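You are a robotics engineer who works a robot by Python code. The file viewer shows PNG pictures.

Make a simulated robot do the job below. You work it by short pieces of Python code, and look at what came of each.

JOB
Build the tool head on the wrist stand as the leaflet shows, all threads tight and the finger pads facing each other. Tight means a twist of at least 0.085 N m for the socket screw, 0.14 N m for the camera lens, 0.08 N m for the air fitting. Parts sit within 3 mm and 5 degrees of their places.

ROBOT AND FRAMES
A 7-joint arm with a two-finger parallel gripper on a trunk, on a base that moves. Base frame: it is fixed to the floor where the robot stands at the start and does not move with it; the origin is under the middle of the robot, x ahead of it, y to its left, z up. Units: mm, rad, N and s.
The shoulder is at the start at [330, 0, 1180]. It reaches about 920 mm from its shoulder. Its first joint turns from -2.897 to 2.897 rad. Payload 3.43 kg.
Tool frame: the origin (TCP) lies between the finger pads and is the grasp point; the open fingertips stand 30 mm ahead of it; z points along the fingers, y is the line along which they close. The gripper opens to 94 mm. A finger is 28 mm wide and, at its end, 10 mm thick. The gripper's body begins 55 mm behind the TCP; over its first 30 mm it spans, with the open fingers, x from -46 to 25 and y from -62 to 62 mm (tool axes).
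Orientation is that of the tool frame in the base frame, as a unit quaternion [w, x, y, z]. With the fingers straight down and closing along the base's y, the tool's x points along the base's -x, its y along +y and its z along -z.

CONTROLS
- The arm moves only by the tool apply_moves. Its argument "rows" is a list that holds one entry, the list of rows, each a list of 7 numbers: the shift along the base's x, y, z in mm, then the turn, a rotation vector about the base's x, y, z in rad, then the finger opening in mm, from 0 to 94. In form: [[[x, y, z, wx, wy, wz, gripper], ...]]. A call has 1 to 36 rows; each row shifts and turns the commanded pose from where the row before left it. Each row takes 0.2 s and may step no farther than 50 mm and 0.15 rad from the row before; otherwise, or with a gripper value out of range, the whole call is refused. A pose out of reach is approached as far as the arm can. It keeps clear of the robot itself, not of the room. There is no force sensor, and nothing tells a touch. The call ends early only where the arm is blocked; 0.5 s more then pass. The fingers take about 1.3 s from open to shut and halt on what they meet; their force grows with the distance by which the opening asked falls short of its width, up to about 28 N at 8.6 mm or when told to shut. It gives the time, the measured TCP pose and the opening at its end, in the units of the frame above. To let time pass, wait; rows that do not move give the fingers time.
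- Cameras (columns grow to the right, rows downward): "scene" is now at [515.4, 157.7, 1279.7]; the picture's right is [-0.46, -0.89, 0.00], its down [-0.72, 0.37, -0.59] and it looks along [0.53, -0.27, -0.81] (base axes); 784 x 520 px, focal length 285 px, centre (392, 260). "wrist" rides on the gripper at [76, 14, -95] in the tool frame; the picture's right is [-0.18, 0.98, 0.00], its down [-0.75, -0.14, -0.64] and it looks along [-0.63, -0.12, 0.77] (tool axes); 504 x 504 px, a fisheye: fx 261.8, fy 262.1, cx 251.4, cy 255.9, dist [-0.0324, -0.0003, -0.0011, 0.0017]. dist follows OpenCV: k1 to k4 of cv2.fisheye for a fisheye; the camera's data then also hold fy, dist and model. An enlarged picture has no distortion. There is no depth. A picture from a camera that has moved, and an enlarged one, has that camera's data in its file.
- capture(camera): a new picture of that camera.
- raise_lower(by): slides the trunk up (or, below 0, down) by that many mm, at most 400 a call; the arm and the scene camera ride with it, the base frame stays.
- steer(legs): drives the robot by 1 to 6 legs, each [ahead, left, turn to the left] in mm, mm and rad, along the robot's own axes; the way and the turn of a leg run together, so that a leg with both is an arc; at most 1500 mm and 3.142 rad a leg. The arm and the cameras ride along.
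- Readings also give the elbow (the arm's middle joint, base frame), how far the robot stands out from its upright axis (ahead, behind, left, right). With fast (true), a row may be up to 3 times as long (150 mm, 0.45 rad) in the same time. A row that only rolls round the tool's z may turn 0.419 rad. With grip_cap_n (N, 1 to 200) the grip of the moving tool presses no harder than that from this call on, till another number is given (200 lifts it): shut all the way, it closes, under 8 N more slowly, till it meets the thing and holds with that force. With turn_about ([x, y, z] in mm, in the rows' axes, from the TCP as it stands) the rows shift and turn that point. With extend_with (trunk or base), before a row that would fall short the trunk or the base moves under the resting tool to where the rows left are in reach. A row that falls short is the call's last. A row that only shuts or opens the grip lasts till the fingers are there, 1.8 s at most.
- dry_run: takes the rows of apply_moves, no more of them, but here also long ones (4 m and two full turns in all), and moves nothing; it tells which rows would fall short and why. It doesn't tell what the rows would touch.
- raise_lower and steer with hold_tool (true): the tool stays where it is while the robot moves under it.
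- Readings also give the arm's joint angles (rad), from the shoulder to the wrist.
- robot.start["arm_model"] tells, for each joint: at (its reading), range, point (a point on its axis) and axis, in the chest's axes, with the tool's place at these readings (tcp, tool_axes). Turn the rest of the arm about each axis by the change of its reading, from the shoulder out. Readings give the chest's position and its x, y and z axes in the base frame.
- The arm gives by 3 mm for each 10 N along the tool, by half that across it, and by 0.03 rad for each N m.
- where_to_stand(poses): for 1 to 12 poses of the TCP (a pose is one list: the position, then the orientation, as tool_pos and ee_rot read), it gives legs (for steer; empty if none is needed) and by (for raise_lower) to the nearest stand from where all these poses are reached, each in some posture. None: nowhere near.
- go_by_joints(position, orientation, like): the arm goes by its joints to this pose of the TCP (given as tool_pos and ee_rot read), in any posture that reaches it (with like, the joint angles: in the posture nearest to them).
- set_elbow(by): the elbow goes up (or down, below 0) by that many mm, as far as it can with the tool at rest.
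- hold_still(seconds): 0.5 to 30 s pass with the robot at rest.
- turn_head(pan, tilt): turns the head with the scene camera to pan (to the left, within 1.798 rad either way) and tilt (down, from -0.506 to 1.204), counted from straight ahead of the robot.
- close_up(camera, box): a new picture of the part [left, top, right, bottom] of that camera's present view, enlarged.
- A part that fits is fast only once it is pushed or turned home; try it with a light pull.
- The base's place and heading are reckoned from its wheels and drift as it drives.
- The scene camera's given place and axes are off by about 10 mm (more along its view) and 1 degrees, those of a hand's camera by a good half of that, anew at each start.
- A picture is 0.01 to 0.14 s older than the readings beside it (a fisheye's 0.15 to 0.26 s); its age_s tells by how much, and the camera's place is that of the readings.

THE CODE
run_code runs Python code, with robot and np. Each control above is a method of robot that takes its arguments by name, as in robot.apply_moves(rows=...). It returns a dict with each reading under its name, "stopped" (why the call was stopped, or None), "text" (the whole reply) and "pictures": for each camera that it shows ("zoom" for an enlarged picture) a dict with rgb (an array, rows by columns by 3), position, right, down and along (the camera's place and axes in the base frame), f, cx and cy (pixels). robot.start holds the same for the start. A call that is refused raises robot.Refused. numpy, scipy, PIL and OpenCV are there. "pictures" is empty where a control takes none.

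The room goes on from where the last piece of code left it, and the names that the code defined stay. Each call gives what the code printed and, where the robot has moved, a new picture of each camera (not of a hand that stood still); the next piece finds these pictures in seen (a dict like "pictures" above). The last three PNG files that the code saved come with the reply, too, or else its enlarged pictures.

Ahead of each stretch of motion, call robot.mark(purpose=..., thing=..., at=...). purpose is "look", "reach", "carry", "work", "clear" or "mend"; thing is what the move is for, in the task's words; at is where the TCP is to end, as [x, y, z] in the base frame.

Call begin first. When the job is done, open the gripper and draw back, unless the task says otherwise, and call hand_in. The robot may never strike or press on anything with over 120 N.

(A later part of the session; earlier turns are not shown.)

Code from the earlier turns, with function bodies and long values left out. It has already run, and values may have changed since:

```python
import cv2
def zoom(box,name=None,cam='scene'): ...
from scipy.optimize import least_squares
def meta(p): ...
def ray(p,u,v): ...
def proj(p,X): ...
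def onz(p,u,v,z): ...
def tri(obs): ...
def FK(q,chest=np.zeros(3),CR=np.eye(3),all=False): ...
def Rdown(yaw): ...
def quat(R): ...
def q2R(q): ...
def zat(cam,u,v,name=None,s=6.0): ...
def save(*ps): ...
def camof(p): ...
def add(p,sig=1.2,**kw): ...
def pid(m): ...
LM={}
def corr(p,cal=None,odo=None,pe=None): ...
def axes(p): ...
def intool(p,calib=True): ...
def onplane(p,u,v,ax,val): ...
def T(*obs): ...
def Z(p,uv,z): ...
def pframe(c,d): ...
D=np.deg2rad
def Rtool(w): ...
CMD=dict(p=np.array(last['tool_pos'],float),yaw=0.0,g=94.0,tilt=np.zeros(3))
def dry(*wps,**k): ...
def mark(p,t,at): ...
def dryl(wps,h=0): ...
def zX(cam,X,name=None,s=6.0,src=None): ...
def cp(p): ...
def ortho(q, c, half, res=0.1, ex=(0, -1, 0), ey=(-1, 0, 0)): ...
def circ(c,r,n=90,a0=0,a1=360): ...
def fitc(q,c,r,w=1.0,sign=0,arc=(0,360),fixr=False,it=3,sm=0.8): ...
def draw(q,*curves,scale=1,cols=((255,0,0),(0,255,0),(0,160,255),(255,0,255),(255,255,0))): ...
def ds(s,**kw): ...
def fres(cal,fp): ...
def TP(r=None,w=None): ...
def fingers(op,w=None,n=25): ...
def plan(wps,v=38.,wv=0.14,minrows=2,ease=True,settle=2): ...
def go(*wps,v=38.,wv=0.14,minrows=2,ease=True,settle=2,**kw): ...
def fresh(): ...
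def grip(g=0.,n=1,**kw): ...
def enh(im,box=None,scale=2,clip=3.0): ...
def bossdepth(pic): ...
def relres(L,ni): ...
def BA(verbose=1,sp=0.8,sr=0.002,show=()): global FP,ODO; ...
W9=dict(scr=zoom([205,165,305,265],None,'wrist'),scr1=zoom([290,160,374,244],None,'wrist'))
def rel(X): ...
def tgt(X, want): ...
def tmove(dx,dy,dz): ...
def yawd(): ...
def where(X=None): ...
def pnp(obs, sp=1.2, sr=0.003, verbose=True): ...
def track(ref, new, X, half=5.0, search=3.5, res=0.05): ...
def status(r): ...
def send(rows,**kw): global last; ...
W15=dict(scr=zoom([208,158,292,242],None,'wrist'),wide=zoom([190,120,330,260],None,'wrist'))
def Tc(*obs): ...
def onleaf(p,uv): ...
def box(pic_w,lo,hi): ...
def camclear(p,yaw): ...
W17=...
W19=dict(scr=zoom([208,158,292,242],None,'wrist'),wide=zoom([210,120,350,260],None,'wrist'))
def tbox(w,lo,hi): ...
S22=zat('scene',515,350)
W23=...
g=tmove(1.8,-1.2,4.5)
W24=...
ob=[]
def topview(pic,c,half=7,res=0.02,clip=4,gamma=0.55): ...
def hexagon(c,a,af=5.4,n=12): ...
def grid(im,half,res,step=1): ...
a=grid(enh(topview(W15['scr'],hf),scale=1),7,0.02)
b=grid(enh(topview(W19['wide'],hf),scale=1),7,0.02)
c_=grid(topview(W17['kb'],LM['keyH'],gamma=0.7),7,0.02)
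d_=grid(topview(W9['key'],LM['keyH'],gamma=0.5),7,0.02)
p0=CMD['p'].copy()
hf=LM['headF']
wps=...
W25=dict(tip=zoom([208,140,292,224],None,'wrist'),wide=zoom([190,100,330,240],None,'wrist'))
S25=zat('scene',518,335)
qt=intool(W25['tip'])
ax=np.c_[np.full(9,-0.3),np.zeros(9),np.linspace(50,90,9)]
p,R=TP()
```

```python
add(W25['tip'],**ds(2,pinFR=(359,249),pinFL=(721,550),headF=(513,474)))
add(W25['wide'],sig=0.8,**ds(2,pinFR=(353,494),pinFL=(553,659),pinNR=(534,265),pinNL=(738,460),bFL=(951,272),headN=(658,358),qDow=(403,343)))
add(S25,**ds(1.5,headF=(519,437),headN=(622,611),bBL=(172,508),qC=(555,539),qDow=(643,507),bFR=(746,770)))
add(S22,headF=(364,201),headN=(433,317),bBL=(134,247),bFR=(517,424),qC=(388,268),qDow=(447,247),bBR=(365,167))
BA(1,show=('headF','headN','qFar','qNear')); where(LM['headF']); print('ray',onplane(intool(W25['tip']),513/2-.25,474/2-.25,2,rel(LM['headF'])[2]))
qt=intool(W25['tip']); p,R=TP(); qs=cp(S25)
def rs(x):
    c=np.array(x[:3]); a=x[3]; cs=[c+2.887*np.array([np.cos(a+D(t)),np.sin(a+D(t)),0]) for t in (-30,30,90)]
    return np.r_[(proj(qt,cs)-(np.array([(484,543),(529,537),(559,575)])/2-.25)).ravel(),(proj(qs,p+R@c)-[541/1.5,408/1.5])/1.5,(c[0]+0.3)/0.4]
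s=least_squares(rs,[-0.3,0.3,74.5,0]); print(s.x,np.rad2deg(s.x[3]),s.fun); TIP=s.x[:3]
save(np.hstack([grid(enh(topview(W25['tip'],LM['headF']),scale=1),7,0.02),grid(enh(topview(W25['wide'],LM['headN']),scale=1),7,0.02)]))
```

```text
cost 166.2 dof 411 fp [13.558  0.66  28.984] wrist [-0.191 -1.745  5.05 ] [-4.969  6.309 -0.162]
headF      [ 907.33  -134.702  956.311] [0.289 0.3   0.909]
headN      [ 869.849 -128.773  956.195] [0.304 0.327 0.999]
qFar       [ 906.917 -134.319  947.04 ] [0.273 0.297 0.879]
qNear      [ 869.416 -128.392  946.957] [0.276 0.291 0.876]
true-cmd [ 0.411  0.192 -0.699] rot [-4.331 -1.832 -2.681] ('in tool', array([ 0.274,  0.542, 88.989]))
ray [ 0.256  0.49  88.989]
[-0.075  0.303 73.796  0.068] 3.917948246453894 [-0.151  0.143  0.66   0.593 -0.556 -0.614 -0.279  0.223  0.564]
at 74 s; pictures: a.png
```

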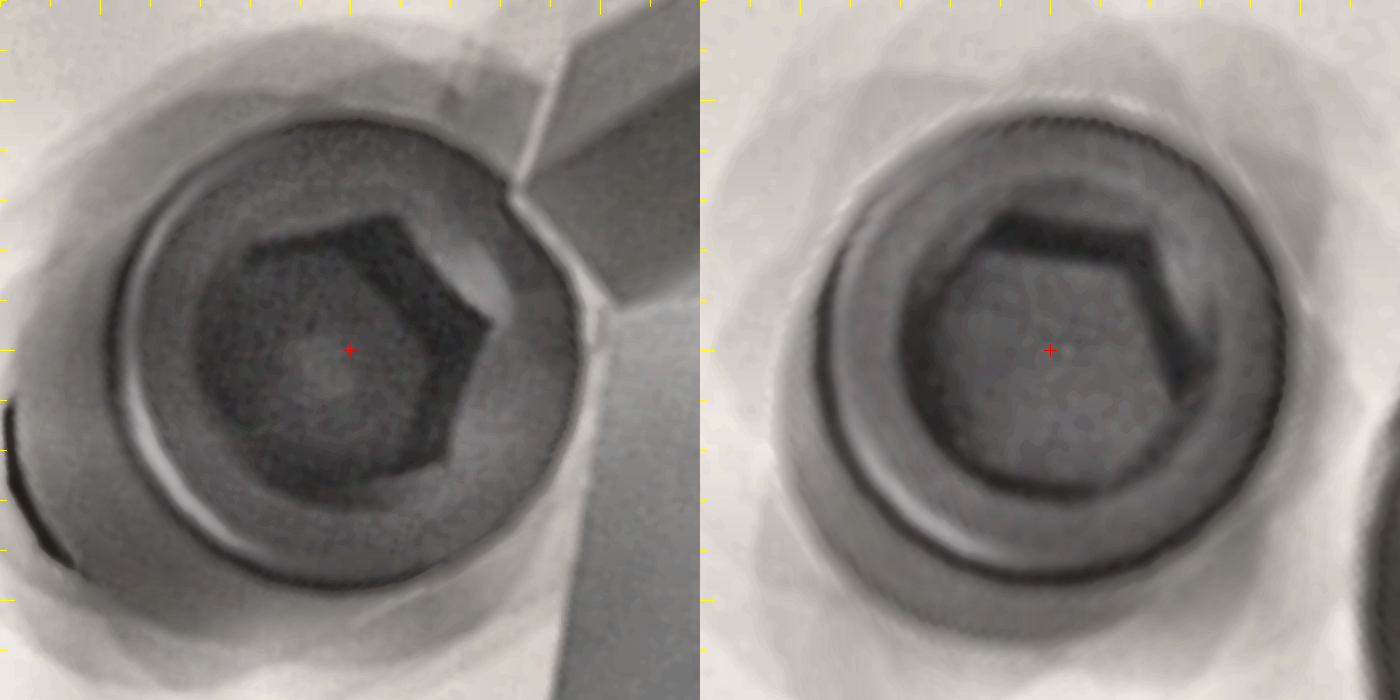

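```python
TIP=np.array([-0.15,0.3,73.9])
REF={}
def plate_pose(X=None,show=None,verbose=True,names=('pinFR','pinFL','pinNR','pinNL','qDow','bFL','bFR','bBL','bBR'),refs=None,minsc=0.7):
    # finds the hand's pose from marks on the plate and stand, by matching stored views taken at about the same turn
    w=seen['wrist']; q0=cp(w); ob=[]
    for n in names:
        u,v=proj(q0,LM[n])
        if not(45<u<459 and 45<v<459): continue
        cands=[r_ for r_ in refs if all(40<x<464 for x in proj(cp(r_),LM[n]))]
        if not cands: continue
        ref=max(cands,key=lambda r_:r_['f']); z=zat('wrist',u,v,s=504/84*min(1,ref['f']/1300))
        uv,sc=track(ref,z,n,2 if n.startswith('pin') else 4.3,search=3)
        if sc>minsc: ob.append((z,n,*uv))
        elif verbose: print('skip',n,round(sc,2))
    pnp(ob,verbose=verbose); 
    if verbose: print([o[1] for o in ob]); where(X)
    return ob
d=rel(LM['headF'])-TIP-[0,0,1.0]
r=go((*tmove(*d),40,0),v=4,settle=4)
R41=[W25['tip'],W25['wide']]
ob=plate_pose(LM['headF'],refs=R41,names=('pinFR','pinFL','pinNR','pinNL','qDow','bFL'))
def tipview(X,extra=()):
    z=zoom([222,158,278,214],None,'wrist'); q=cp(z); q['rgb']=enh((((z['rgb']/255.)**0.6)*255).astype(np.uint8),scale=1)
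    return z,draw(q,circ(X,4.8),*extra,scale=1.5)
z,im=tipview(LM['headF']); S26=zat('scene',512,338,s=12)
save(im,draw(cp(S26),circ(LM['headF'],4.8)))
```

```text
t 76.0 cmd [ 906.84 -134.83 1031.91] yaw 40.00 | tool-cmd [0.4 0.7 1.3] viacam [0.9 0.7 1. ] rot [-3.8 -1.4 -6.6] [-1.2 -2.6 -4.9] open 21.6 q [-0.789, 1.171, 1.799, 2.288, -1.121, -1.665, -2.217] stopped None
pnp resid [ 0.   0.3 -0.  -0.5 -0.1 -0.1  0.2 -0.1 -0.2  0.5]
['pinFR', 'pinFL', 'pinNR', 'pinNL', 'qDow']
true-cmd [ 0.882 -0.055  0.256] rot [-2.503 -2.317 -4.031] ('in tool', array([ 0.194,  0.653, 75.854]))
at 76 s; pictures: scene, wrist, a.png, b.png
```

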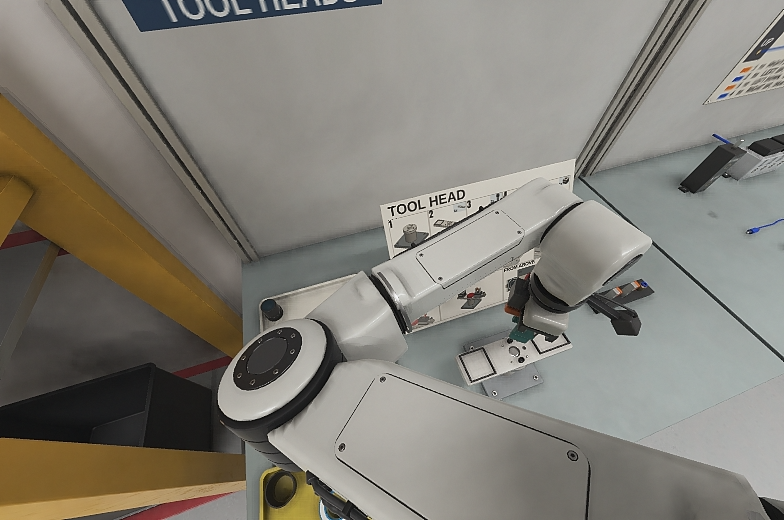

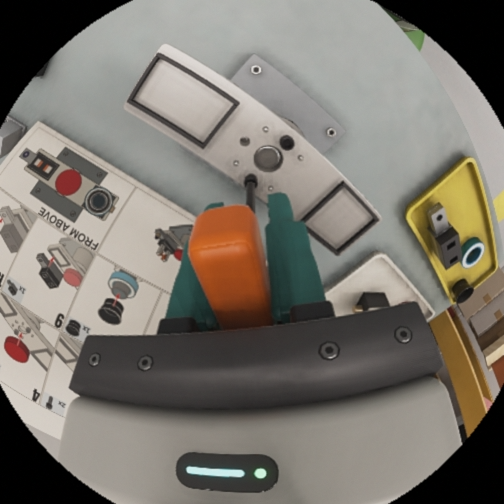

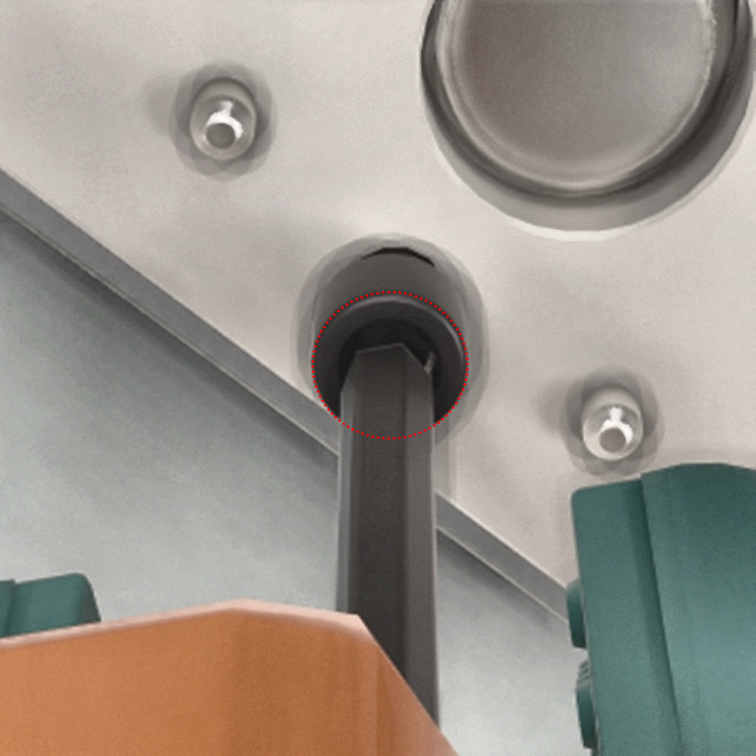

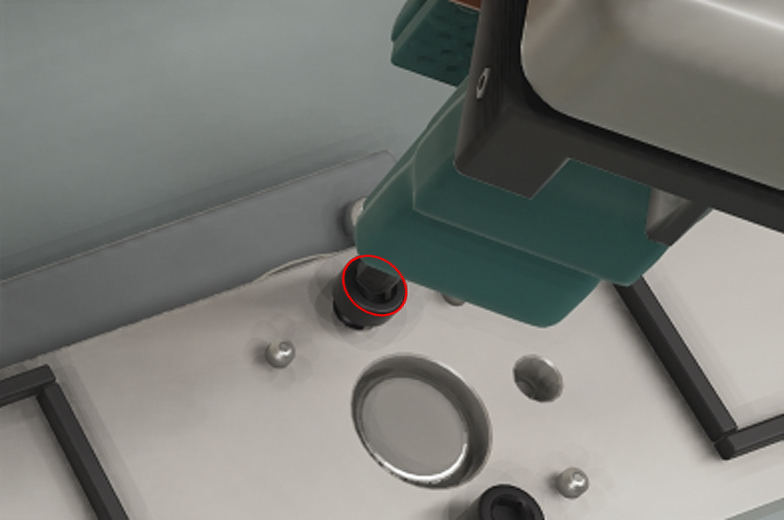

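```python
mark('work','socket screw',CMD['p']-[0,0,5.5])
d=tmove(0.3,0.25,0)-CMD['p']
r=send([[float(d[0]),float(d[1]),-1.,0,0,0,0.]]+[[0,0,-1.1,0,0,0,0.]]*4+[[0,0,0,0,0,0,0.]]*3)
ob=plate_pose(LM['headF'],refs=R41,names=('pinFR','pinFL','pinNR','pinNL','qDow','bFL'))
z,im=tipview(LM['headF']); save(im)
```

```text
t 77.7 cmd [ 906.45 -134.84 1026.51] yaw 40.00 | tool-cmd [-0.3  0.5  2.2] viacam [1.5 1.2 2.9] rot [-5.6 -2.1 -4.7] [-4.1 -3.4 -6.2] open 21.6 q [-0.794, 1.164, 1.812, 2.286, -1.108, -1.658, -2.213] stopped None
pnp resid [ 0.1  0.3  0.1 -0.5 -0.1 -0.1  0.1 -0.2 -0.3  0.6]
['pinFR', 'pinFL', 'pinNR', 'pinNL', 'qDow']
true-cmd [0.508 0.37  1.571] rot [-5.674 -2.085 -4.724] ('in tool', array([-0.282, -0.011, 71.771]))
at 78 s; pictures: scene, wrist, a.png
```

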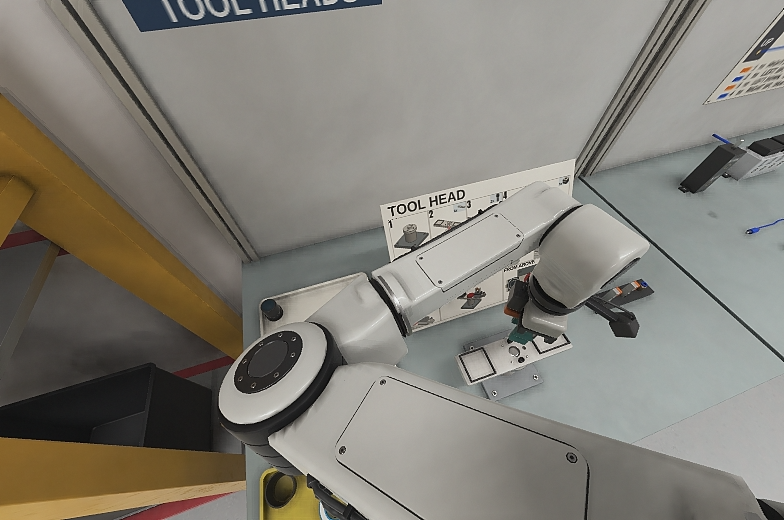

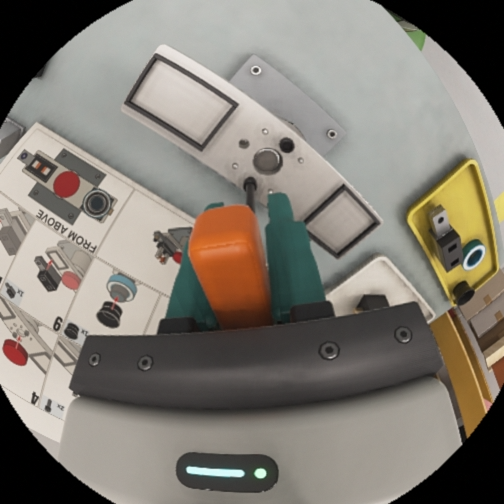

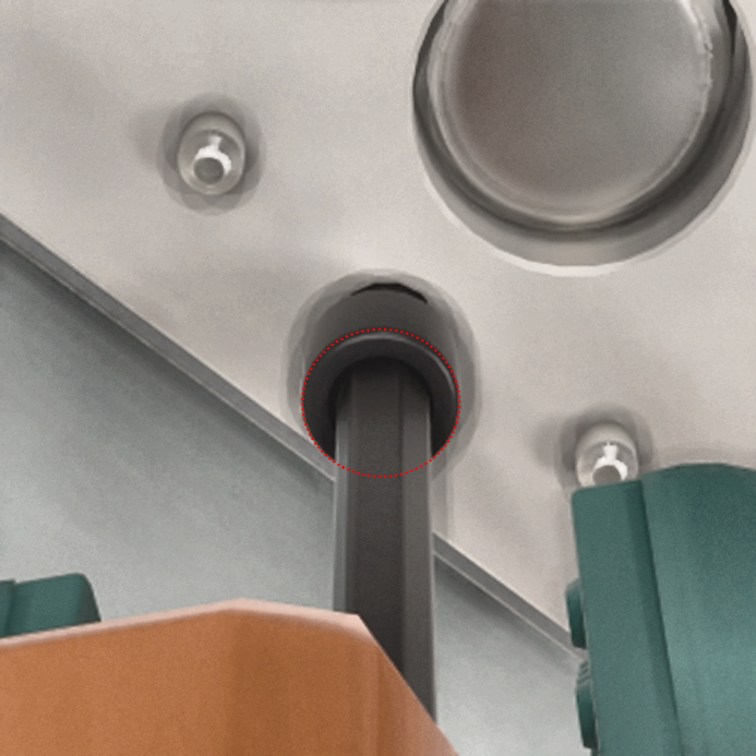

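```python
def roll(deg,step=0.36,settle=2,g=None):
    a=D(deg); n=int(np.ceil(abs(a)/step)); g=CMD['g'] if g is None else g
    if n>=4:
        n+=1; w=np.ones(n); w[[0,-1]]=0.5
    else: w=np.ones(n)
    return [[0.,0,0,0,0,float(a*x/w.sum()),float(g)] for x in w]+[[0.,0,0,0,0,0,float(g)]]*settle
r=send(roll(-180,0.3,3))
W27=dict(tip=zoom([208,140,292,224],None,'wrist'),wide=zoom([180,120,320,260],None,'wrist'))
q=cp(W27['wide'])
save(draw(q,*[circ(LM[n],0.9,20) for n in ('pinFR','pinFL','pinNR','pinNL')],circ(LM['qDow'],3.75),circ(LM['headF'],4.8),scale=2),enh(W27['tip']['rgb'],scale=2))
```

```text
t 80.8 cmd [ 906.45 -134.84 1026.51] yaw -140.00 | tool-cmd [-0.   0.7  1.7] viacam [0.8 1.4 1.8] rot [-3.8 -1.4 -0.2] [-3.8  1.8 -0.4] open 21.6 q [-0.545, 1.672, 2.087, 2.276, -1.299, -1.114, 0.677] stopped None
at 81 s; pictures: scene, wrist, a.png, b.png
```

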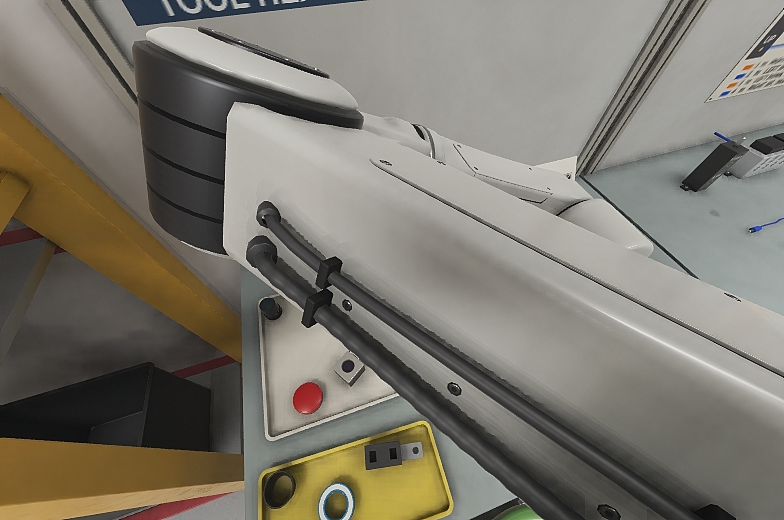

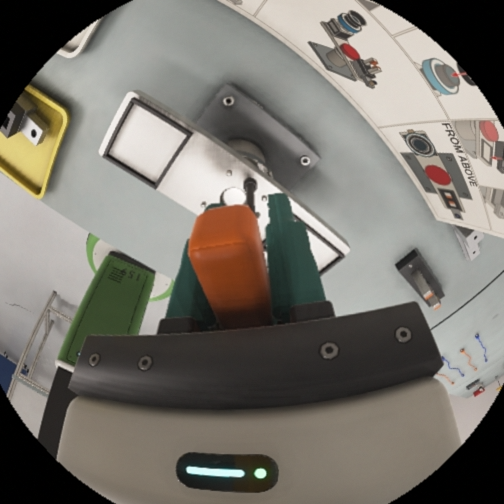

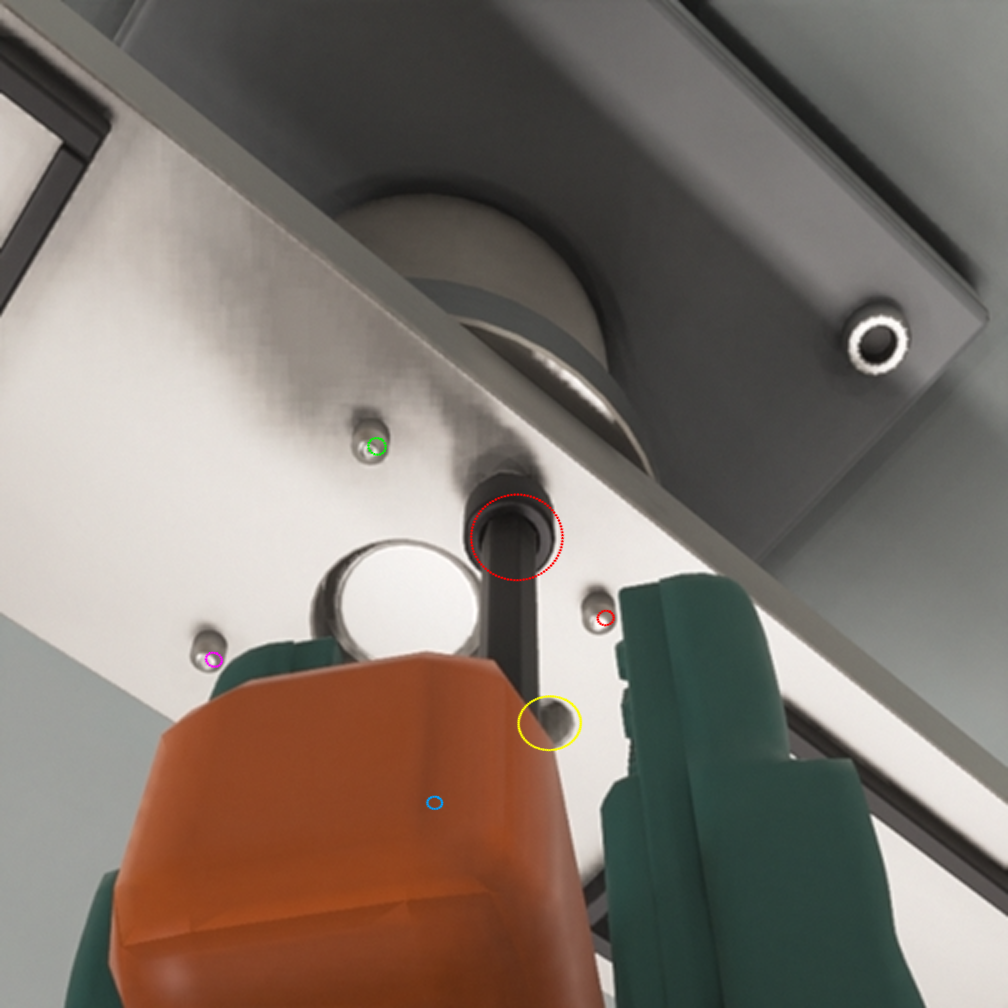

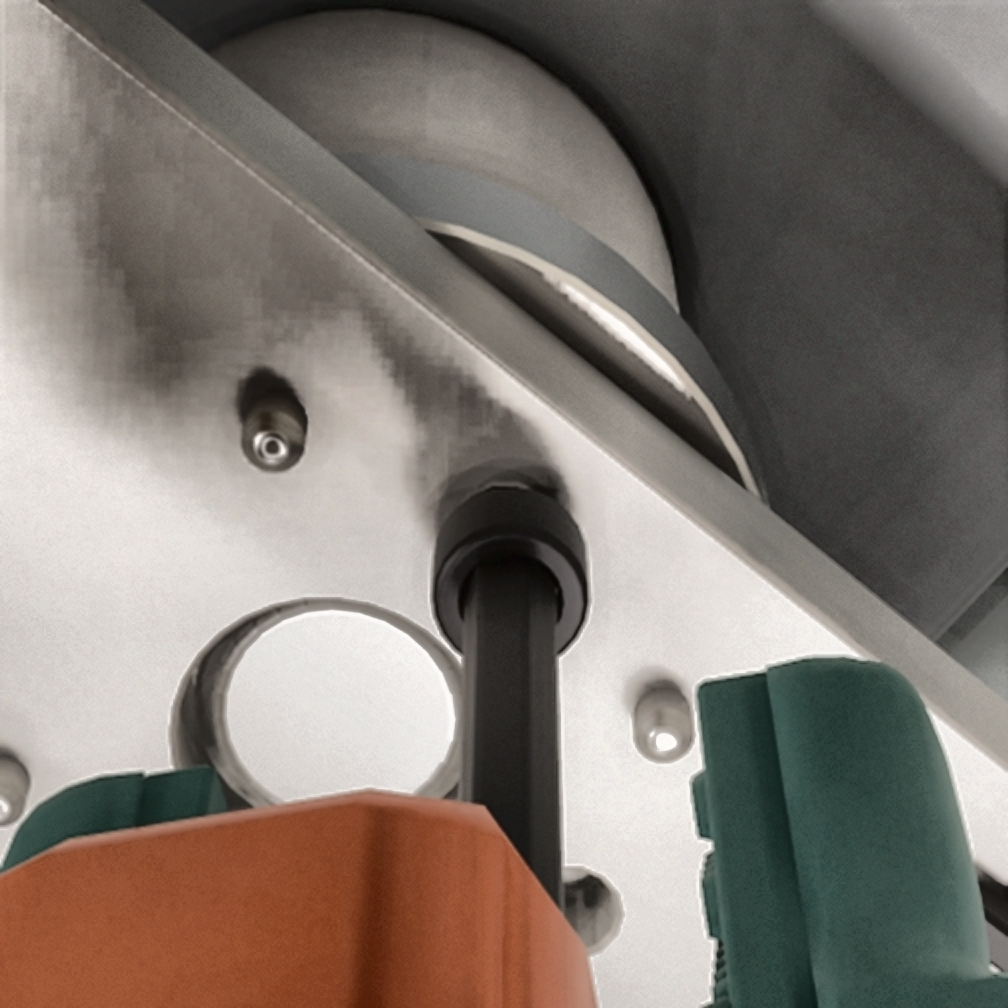

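```python
add(W27['tip'],**ds(2,pinFL=(271,446),pinFR=(665,741))); add(W27['wide'],sig=0.8,**ds(2,pinNL=(210,659),bBR=(877,344),pinFL=(370,452),pinFR=(599,623)))
BA(1); where(LM['headF']); print('plate',rel(LM['qFar']))
def headfit(pic,z0):
    qt=intool(pic); qt['rgb']=((pic['rgb']/255.)**0.6*255)
    out=[]
    for arc in ((60,130),(230,300)):
        pass
    return qt
qt=intool(W27['tip']); qt['rgb']=enh(((W27['tip']['rgb']/255.)**0.6*255).astype(np.uint8),scale=1)
qz=intool(z); qz['rgb']=enh(((z['rgb']/255.)**0.6*255).astype(np.uint8),scale=1)
def toolortho(qt,zz): return grid(ortho(qt,[0,0,zz],7,0.02,ex=(0,1,0),ey=(-1,0,0)),7,0.02)
save(np.hstack([toolortho(qz,71.8),toolortho(qt,71.8)]))
```

```text
cost 177.8 dof 423 fp [13.592  0.75  28.95 ] wrist [-0.182 -1.747  4.683] [-5.456  6.31  -0.08 ]
true-cmd [1.565 1.212 2.265] rot [-4.266  1.12   0.495] ('in tool', array([-0.993,  0.141, 72.304]))
plate [-1.034 -0.437 81.572]
at 81 s; pictures: a.png
```

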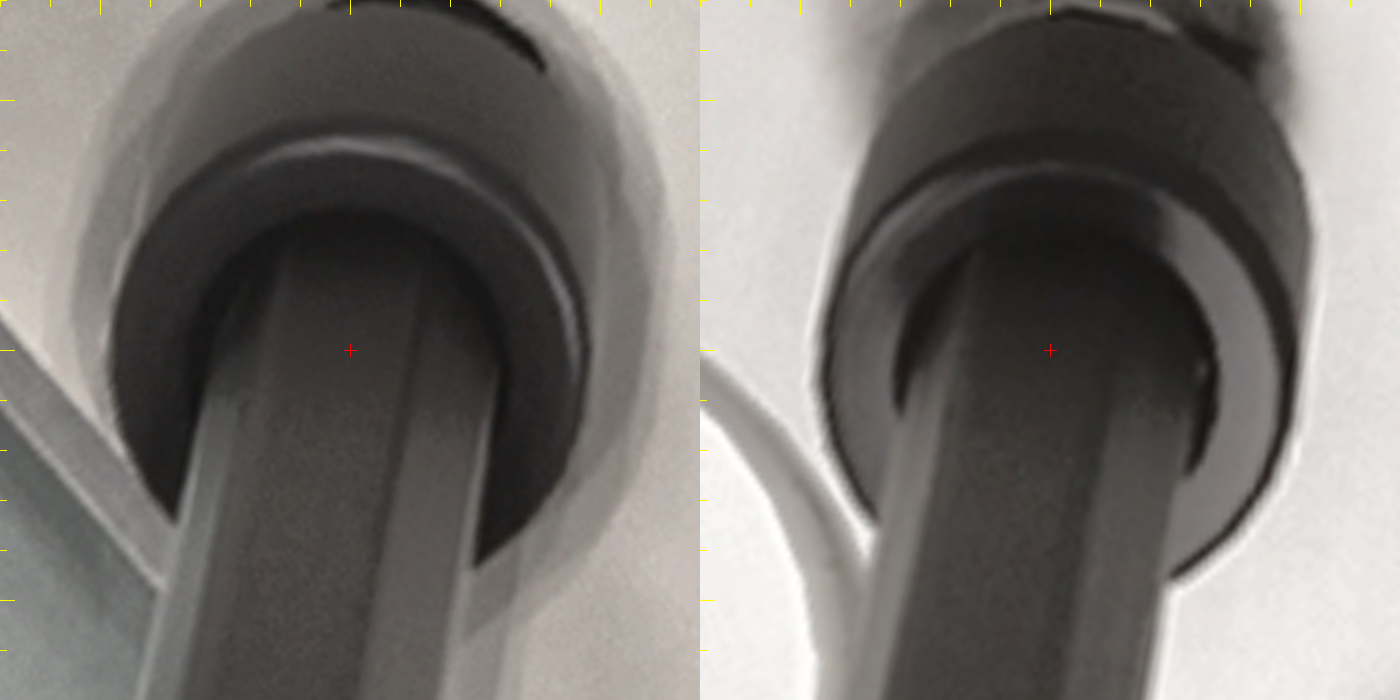

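```python
r=send(roll(-120,0.36,2))
W28=dict(tip=zoom([208,140,292,224],None,'wrist'))
save(enh(W28['tip']['rgb'],scale=1.5))
```

```text
t 82.7 cmd [ 906.45 -134.84 1026.51] yaw -260.00 | tool-cmd [ 0.8 -0.1  2.3] viacam [0.2 0.4 0.8] rot [ 0.2 -2.8 -6. ] [ 3.1 -2.2 -5.3] open 21.6 q [-0.394, 1.841, 2.246, 2.267, -1.33, -0.887, 2.677] stopped None
at 83 s; pictures: scene, wrist, a.png
```

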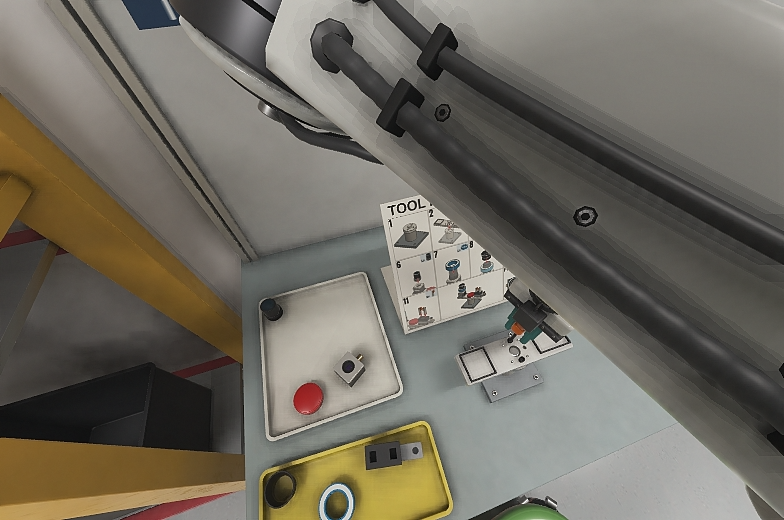

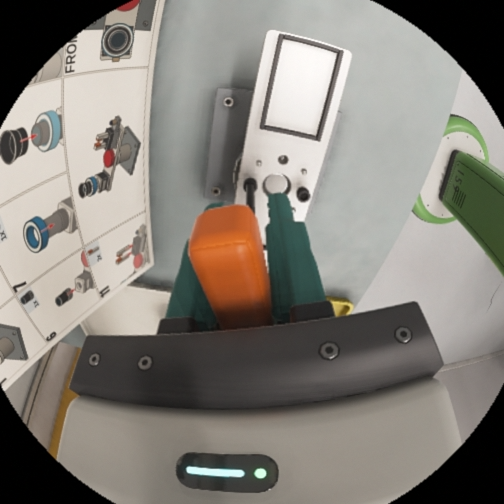

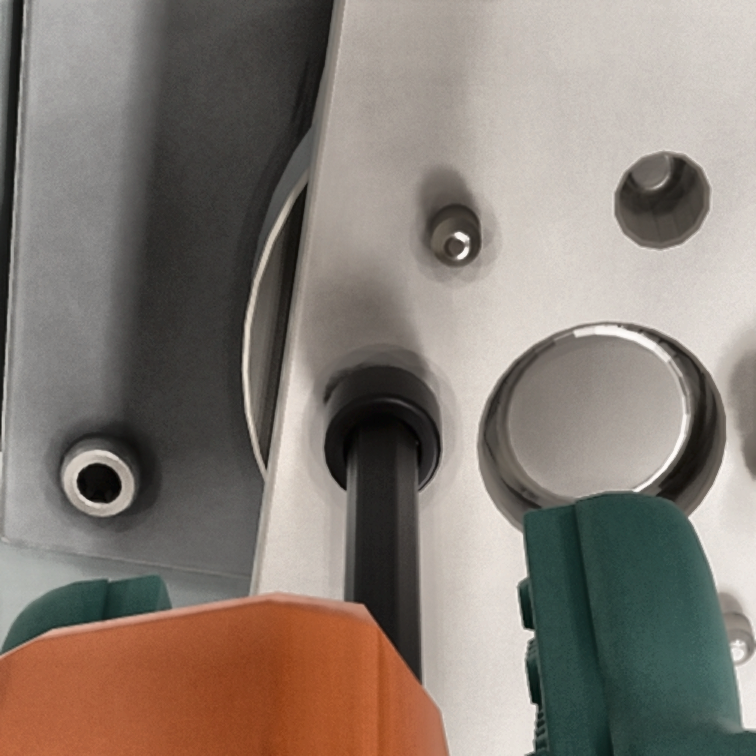

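```python
S28=zat('scene',515,345,s=8)
rows=[[0,0,3.,0,0,0,0.],[0,0,3.,0,0,0,0.],[0,0,0,0,0,0,0.]]+roll(300,0.41,4)
r=send(rows)
ob=plate_pose(LM['headF'],refs=R41,names=('pinFR','pinFL','pinNR','pinNL','qDow','bFL'))
z,im=tipview(LM['headF']); save(im,draw(cp(S28),circ(LM['headF'],4.8),circ(LM['headN'],4.8)),grid(enh(topview(z,LM['headF']),scale=1),7,0.02))
```

```text
t 87.0 cmd [ 906.45 -134.84 1032.51] yaw 40.00 | tool-cmd [-1.3  1.5  0.8] viacam [0.5 1.3 0.1] rot [ 5.6  2.1 -4. ] [ 4.1 -0.4 -6.1] open 21.6 q [-0.798, 1.126, 1.77, 2.293, -1.108, -1.726, -2.199] stopped None
pnp resid [-0.1  0.1  0.3 -0.3 -0.2 -0.1  0.2 -0.2 -0.4  0.6]
['pinFR', 'pinFL', 'pinNR', 'pinNL', 'qDow']
true-cmd [ 0.168  0.35  -0.29 ] rot [ 2.72  -0.032 -4.771] ('in tool', array([-0.24 , -0.718, 75.744]))
at 87 s; pictures: scene, wrist, a.png, b.png, c.png
```

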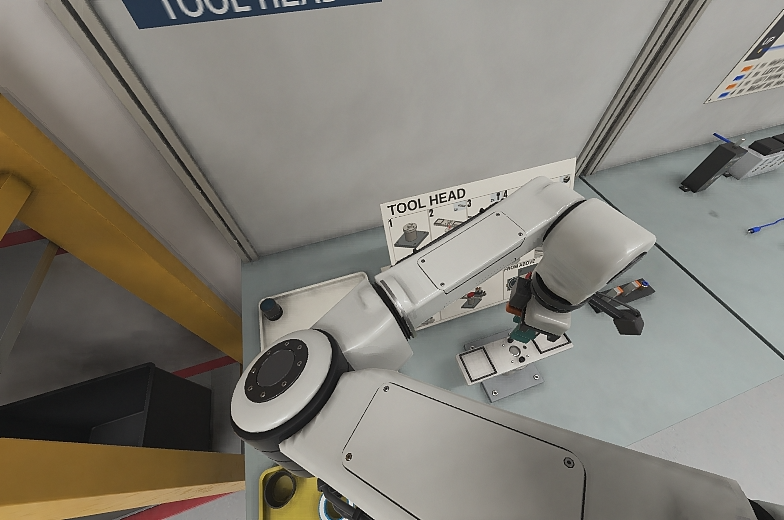

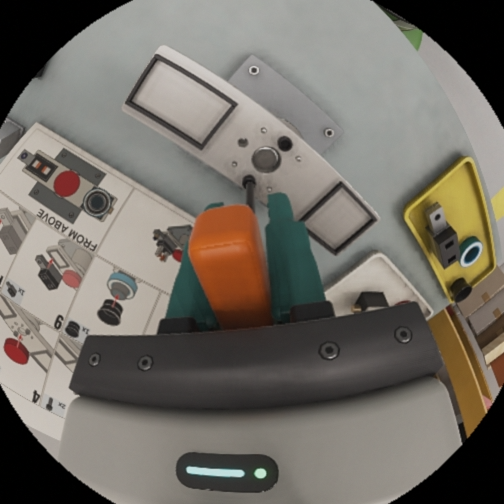

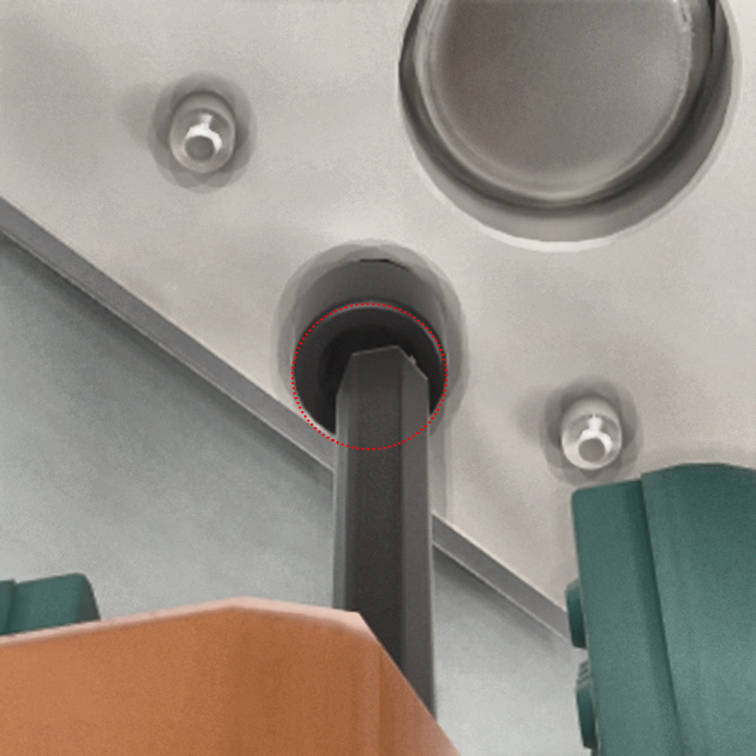

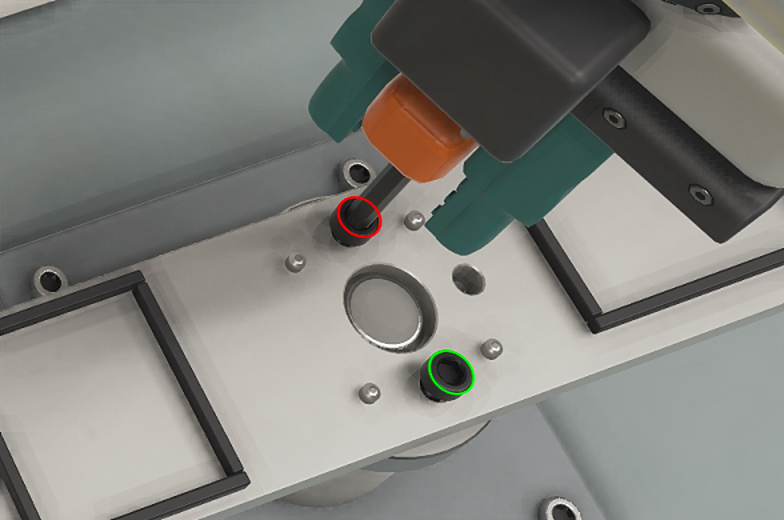

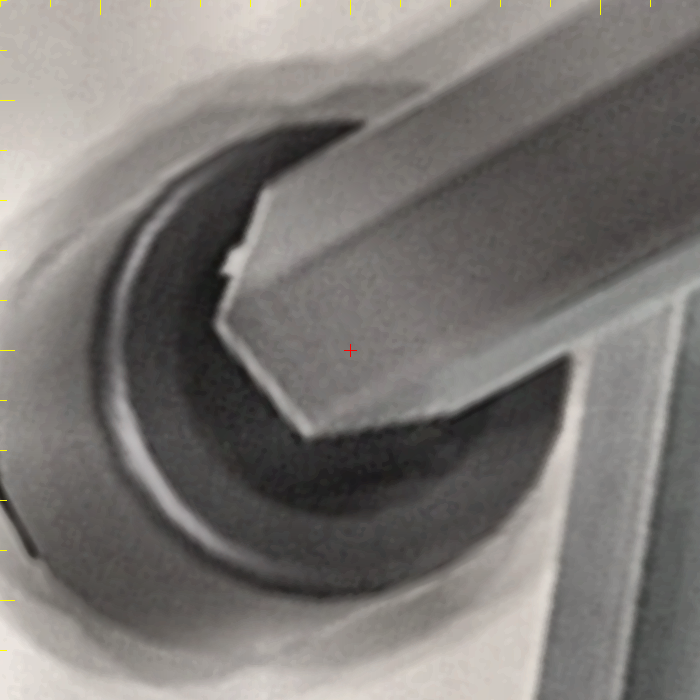

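```python
HEAD={'F':LM['headF'].copy(),'N':LM['headN'].copy()}; HEAD['F'][2]-=0.83
def tipfind(z,z0=73.9):
    # the key's tip in the tool frame, by matching the first hover picture
    qa=intool(W25['tip']); qa['rgb']=W25['tip']['rgb']; qb=intool(z); qb['rgb']=z['rgb']
    a=ortho(qa,[-1.5,0.0,z0],4,0.025,ex=(0,1,0),ey=(-1,0,0)); b=ortho(qb,[-1.5,0.0,z0],4,0.025,ex=(0,1,0),ey=(-1,0,0))
    return np.hstack([grid(enh(((x/255.)**0.6*255).astype(np.uint8),scale=1),4,0.025) for x in (a,b)])
TIP=np.array([-0.3,0.05,73.9])
def seat(X,depth=2.2,pre=1.0):
    d=rel(X)-TIP; lat=tmove(d[0],d[1],0)-CMD['p']; dz=d[2]+depth+pre
    n=max(3,int(np.ceil(dz/1.4)))
    rows=[[float(lat[0]),float(lat[1]),-float(min(dz/n,max(d[2]-1.2,0))),0,0,0,0.]]; rest=dz+rows[0][2]
    return rows+[[0,0,-float(rest/n),0,0,0,0.]]*n+[[0,0,0,0,0,0,0.]]*2
r=send(seat(HEAD['F']))
ob=plate_pose(HEAD['F'],refs=R41,names=('pinFR','pinFL','pinNR','pinNL','qDow'))
z,im=tipview(HEAD['F']); save(im)
```

```text
t 88.7 cmd [ 906.9  -135.46 1026.64] yaw 40.00 | tool-cmd [-1. -0.  1.] viacam [0.1 0.7 0.8] rot [-0.5 -4.4 -2.1] [ 1.1 -4.4 -2.4] open 21.6 q [-0.805, 1.119, 1.782, 2.29, -1.093, -1.717, -2.196] stopped None
pnp resid [-0.1  0.   0.3 -0.2 -0.2 -0.2  0.2 -0.2 -0.4  0.6]
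['pinFR', 'pinFL', 'pinNR', 'pinNL', 'qDow']
true-cmd [-0.254  0.404  0.686] rot [ 0.549 -4.203 -1.085] ('in tool', array([-0.465,  0.058, 71.678]))
at 89 s; pictures: scene, wrist, a.png
```

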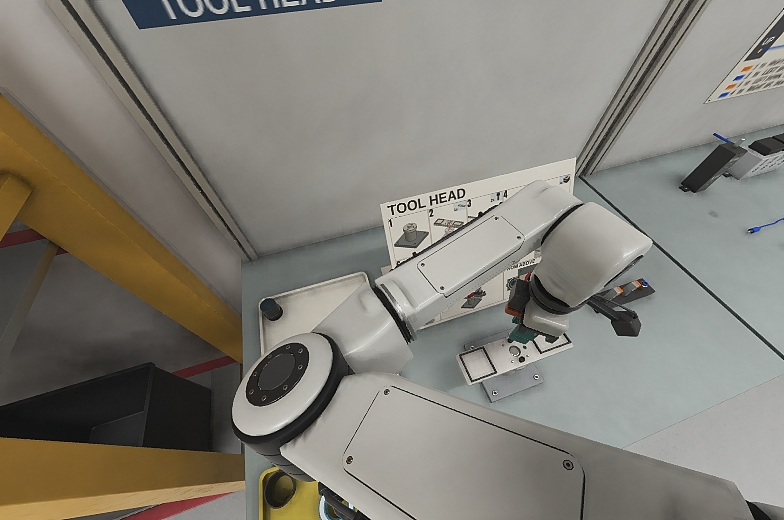

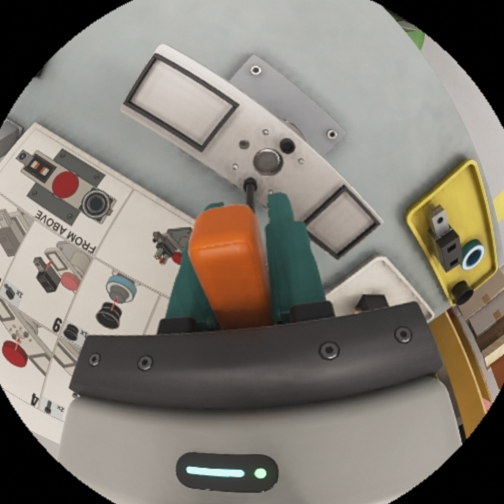

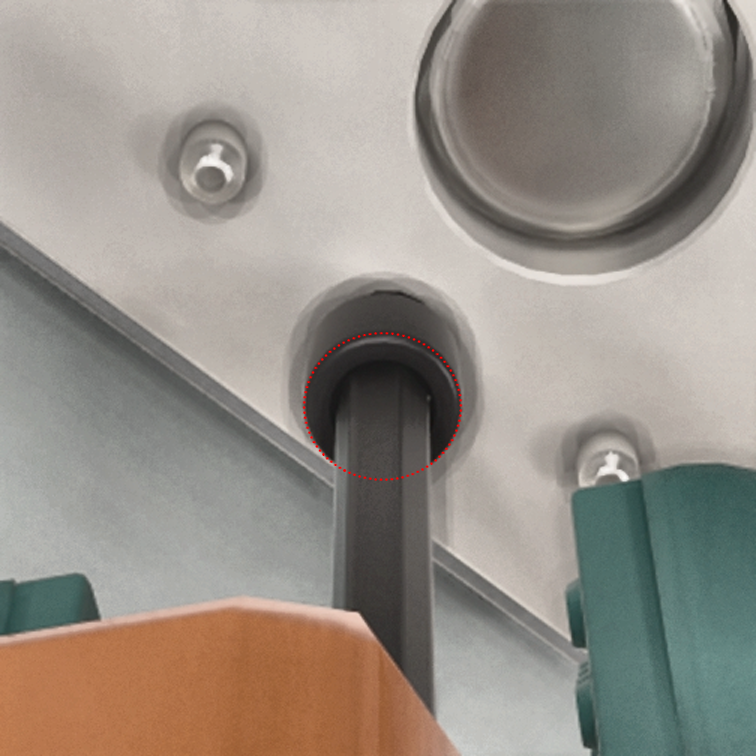

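```python
def headz(z,c):
    # the head's height from its near rim, given its axis
    q=cp(z); q['rgb']=((z['rgb']/255.)**0.6*255); a=yawd()+180+10
    out=[]
    for arc,w in (((a-100,a-70),0),((a+70,a+100),0)): pass
    im=enh(topview(z,c),scale=1); im=grid(im,7,0.02); cv2.circle(im,(350,350),int(4.78/0.02),(0,255,0),1,cv2.LINE_AA); return im
def cycle(key,R_,names,extra=0):
    r=send([[0,0,-0.4,0,0,0,0.]]+roll(-300,0.41,0)+[[0,0,0,0,0,0,0.],[0,0,3.,0,0,0,0.],[0,0,2.5,0,0,0,0.],[0,0,0,0,0,0,0.]]+roll(300,0.41,0)[:-1])
    r=send(roll(300,0.41,0)[-1:]+[[0,0,0,0,0,0,0.]]*4)
def cycle(key,R_,names):
    rows=roll(-300,0.41,1)+[[0,0,3.,0,0,0,0.],[0,0,2.5,0,0,0,0.],[0,0,0,0,0,0,0.]]+roll(300,0.41,4)
    assert len(rows)<=36
    r=send(rows); HEAD[key][2]-=0.833
    ob=plate_pose(HEAD[key],refs=R_,names=names)
    z,im=tipview(HEAD[key]); return z,im,headz(z,HEAD[key])
NM=('pinFR','pinFL','pinNR','pinNL','qDow')
z,im,im2=cycle('F',R41,NM); save(im,im2)
```

```text
t 96.0 cmd [ 906.9  -135.46 1032.14] yaw 40.00 | tool-cmd [-0.6  1.2 -0.4] viacam [-0.2  1.4 -1. ] rot [ 5.1 -2.4 -4. ] [ 5.  -2.7 -2.5] open 21.6 q [-0.801, 1.122, 1.775, 2.292, -1.1, -1.723, -2.197] stopped None
pnp resid [-0.2  0.2  0.2 -0.2 -0.1 -0.1  0.3 -0.3 -0.3  0.5]
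['pinFR', 'pinFL', 'pinNR', 'pinNL', 'qDow']
true-cmd [ 0.045  0.609 -0.743] rot [ 3.946 -3.091 -1.624] ('in tool', array([ 0.015, -0.15 , 76.581]))
at 96 s; pictures: scene, wrist, a.png, b.png
```

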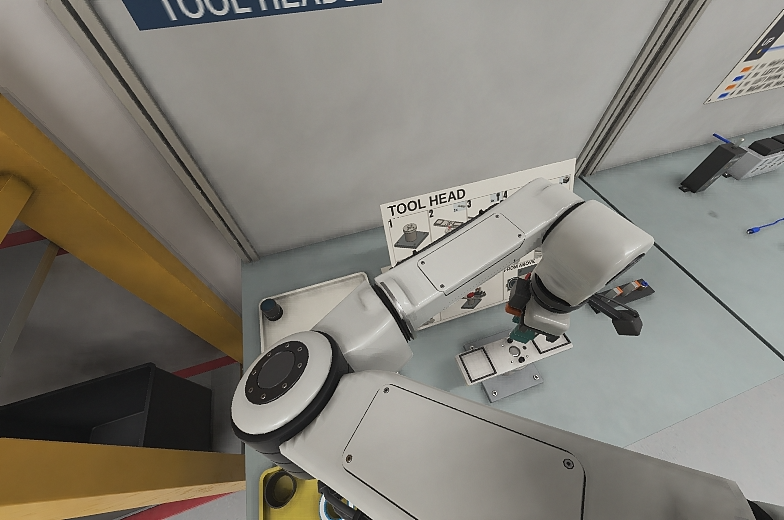

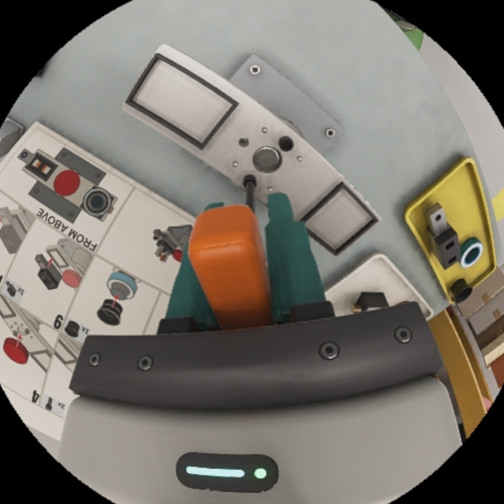

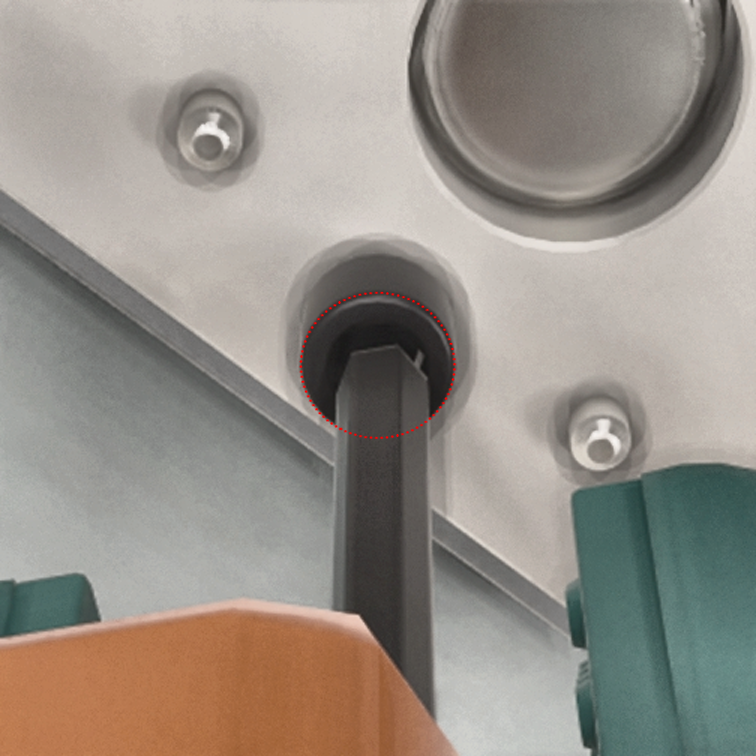

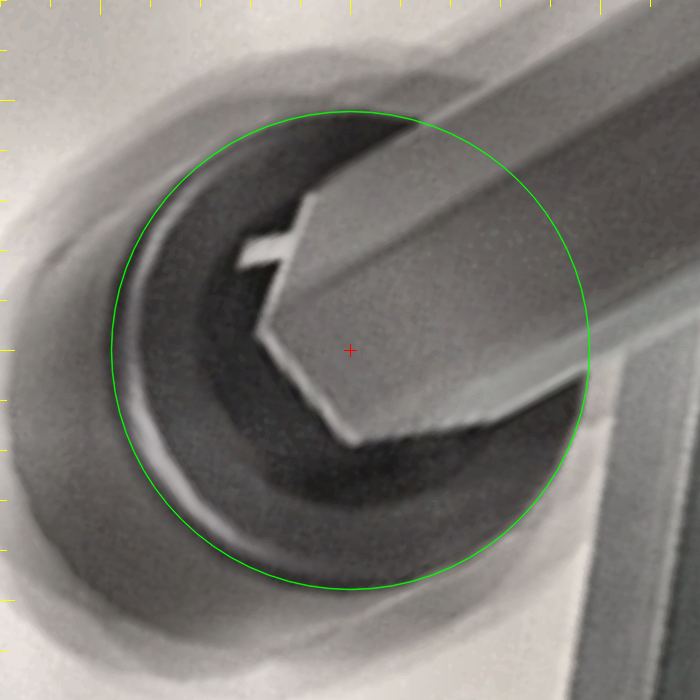

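```python
def seatcheck(key,R_,names,**kw):
    r=send(seat(HEAD[key]),**kw); plate_pose(HEAD[key],refs=R_,names=names,verbose=False); h=rel(HEAD[key]); print('head in tool',h)
    return TIP[2]-h[2]>1.7
ok=seatcheck('F',R41,NM)
if ok: z,im,im2=cycle('F',R41,NM); save(im,im2)
else: z,im=tipview(HEAD['F']); save(im)
```

```text
t 97.7 cmd [ 906.78 -135.82 1026.26] yaw 40.00 | tool-cmd [-1.5  1.8  0. ] viacam [1.2 1.8 0.1] rot [ 5.1 -2.4 -4. ] [ 6.  -4.3 -2.3] open 21.6 q [-0.801, 1.115, 1.787, 2.285, -1.087, -1.717, -2.194] stopped None
head in tool [-0.271  0.042 71.462]
t 105.0 cmd [ 906.78 -135.82 1031.76] yaw 40.00 | tool-cmd [-1.4 -0.1  0.1] viacam [-0.8  0.7 -0.3] rot [ 4.4 -0.5 -0.2] [ 5.1 -2.  -1.4] open 21.6 q [-0.796, 1.121, 1.768, 2.295, -1.103, -1.731, -2.204] stopped None
pnp resid [-0.3 -0.1  0.5 -0.1 -0.3  0.   0.1 -0.3 -0.3  0.7]
['pinFR', 'pinFL', 'pinNR', 'pinNL', 'qDow']
true-cmd [-0.441 -0.11  -0.228] rot [ 4.08  -2.475 -0.141] ('in tool', array([-1.159,  0.249, 77.553]))
at 105 s; pictures: scene, wrist, a.png, b.png
```

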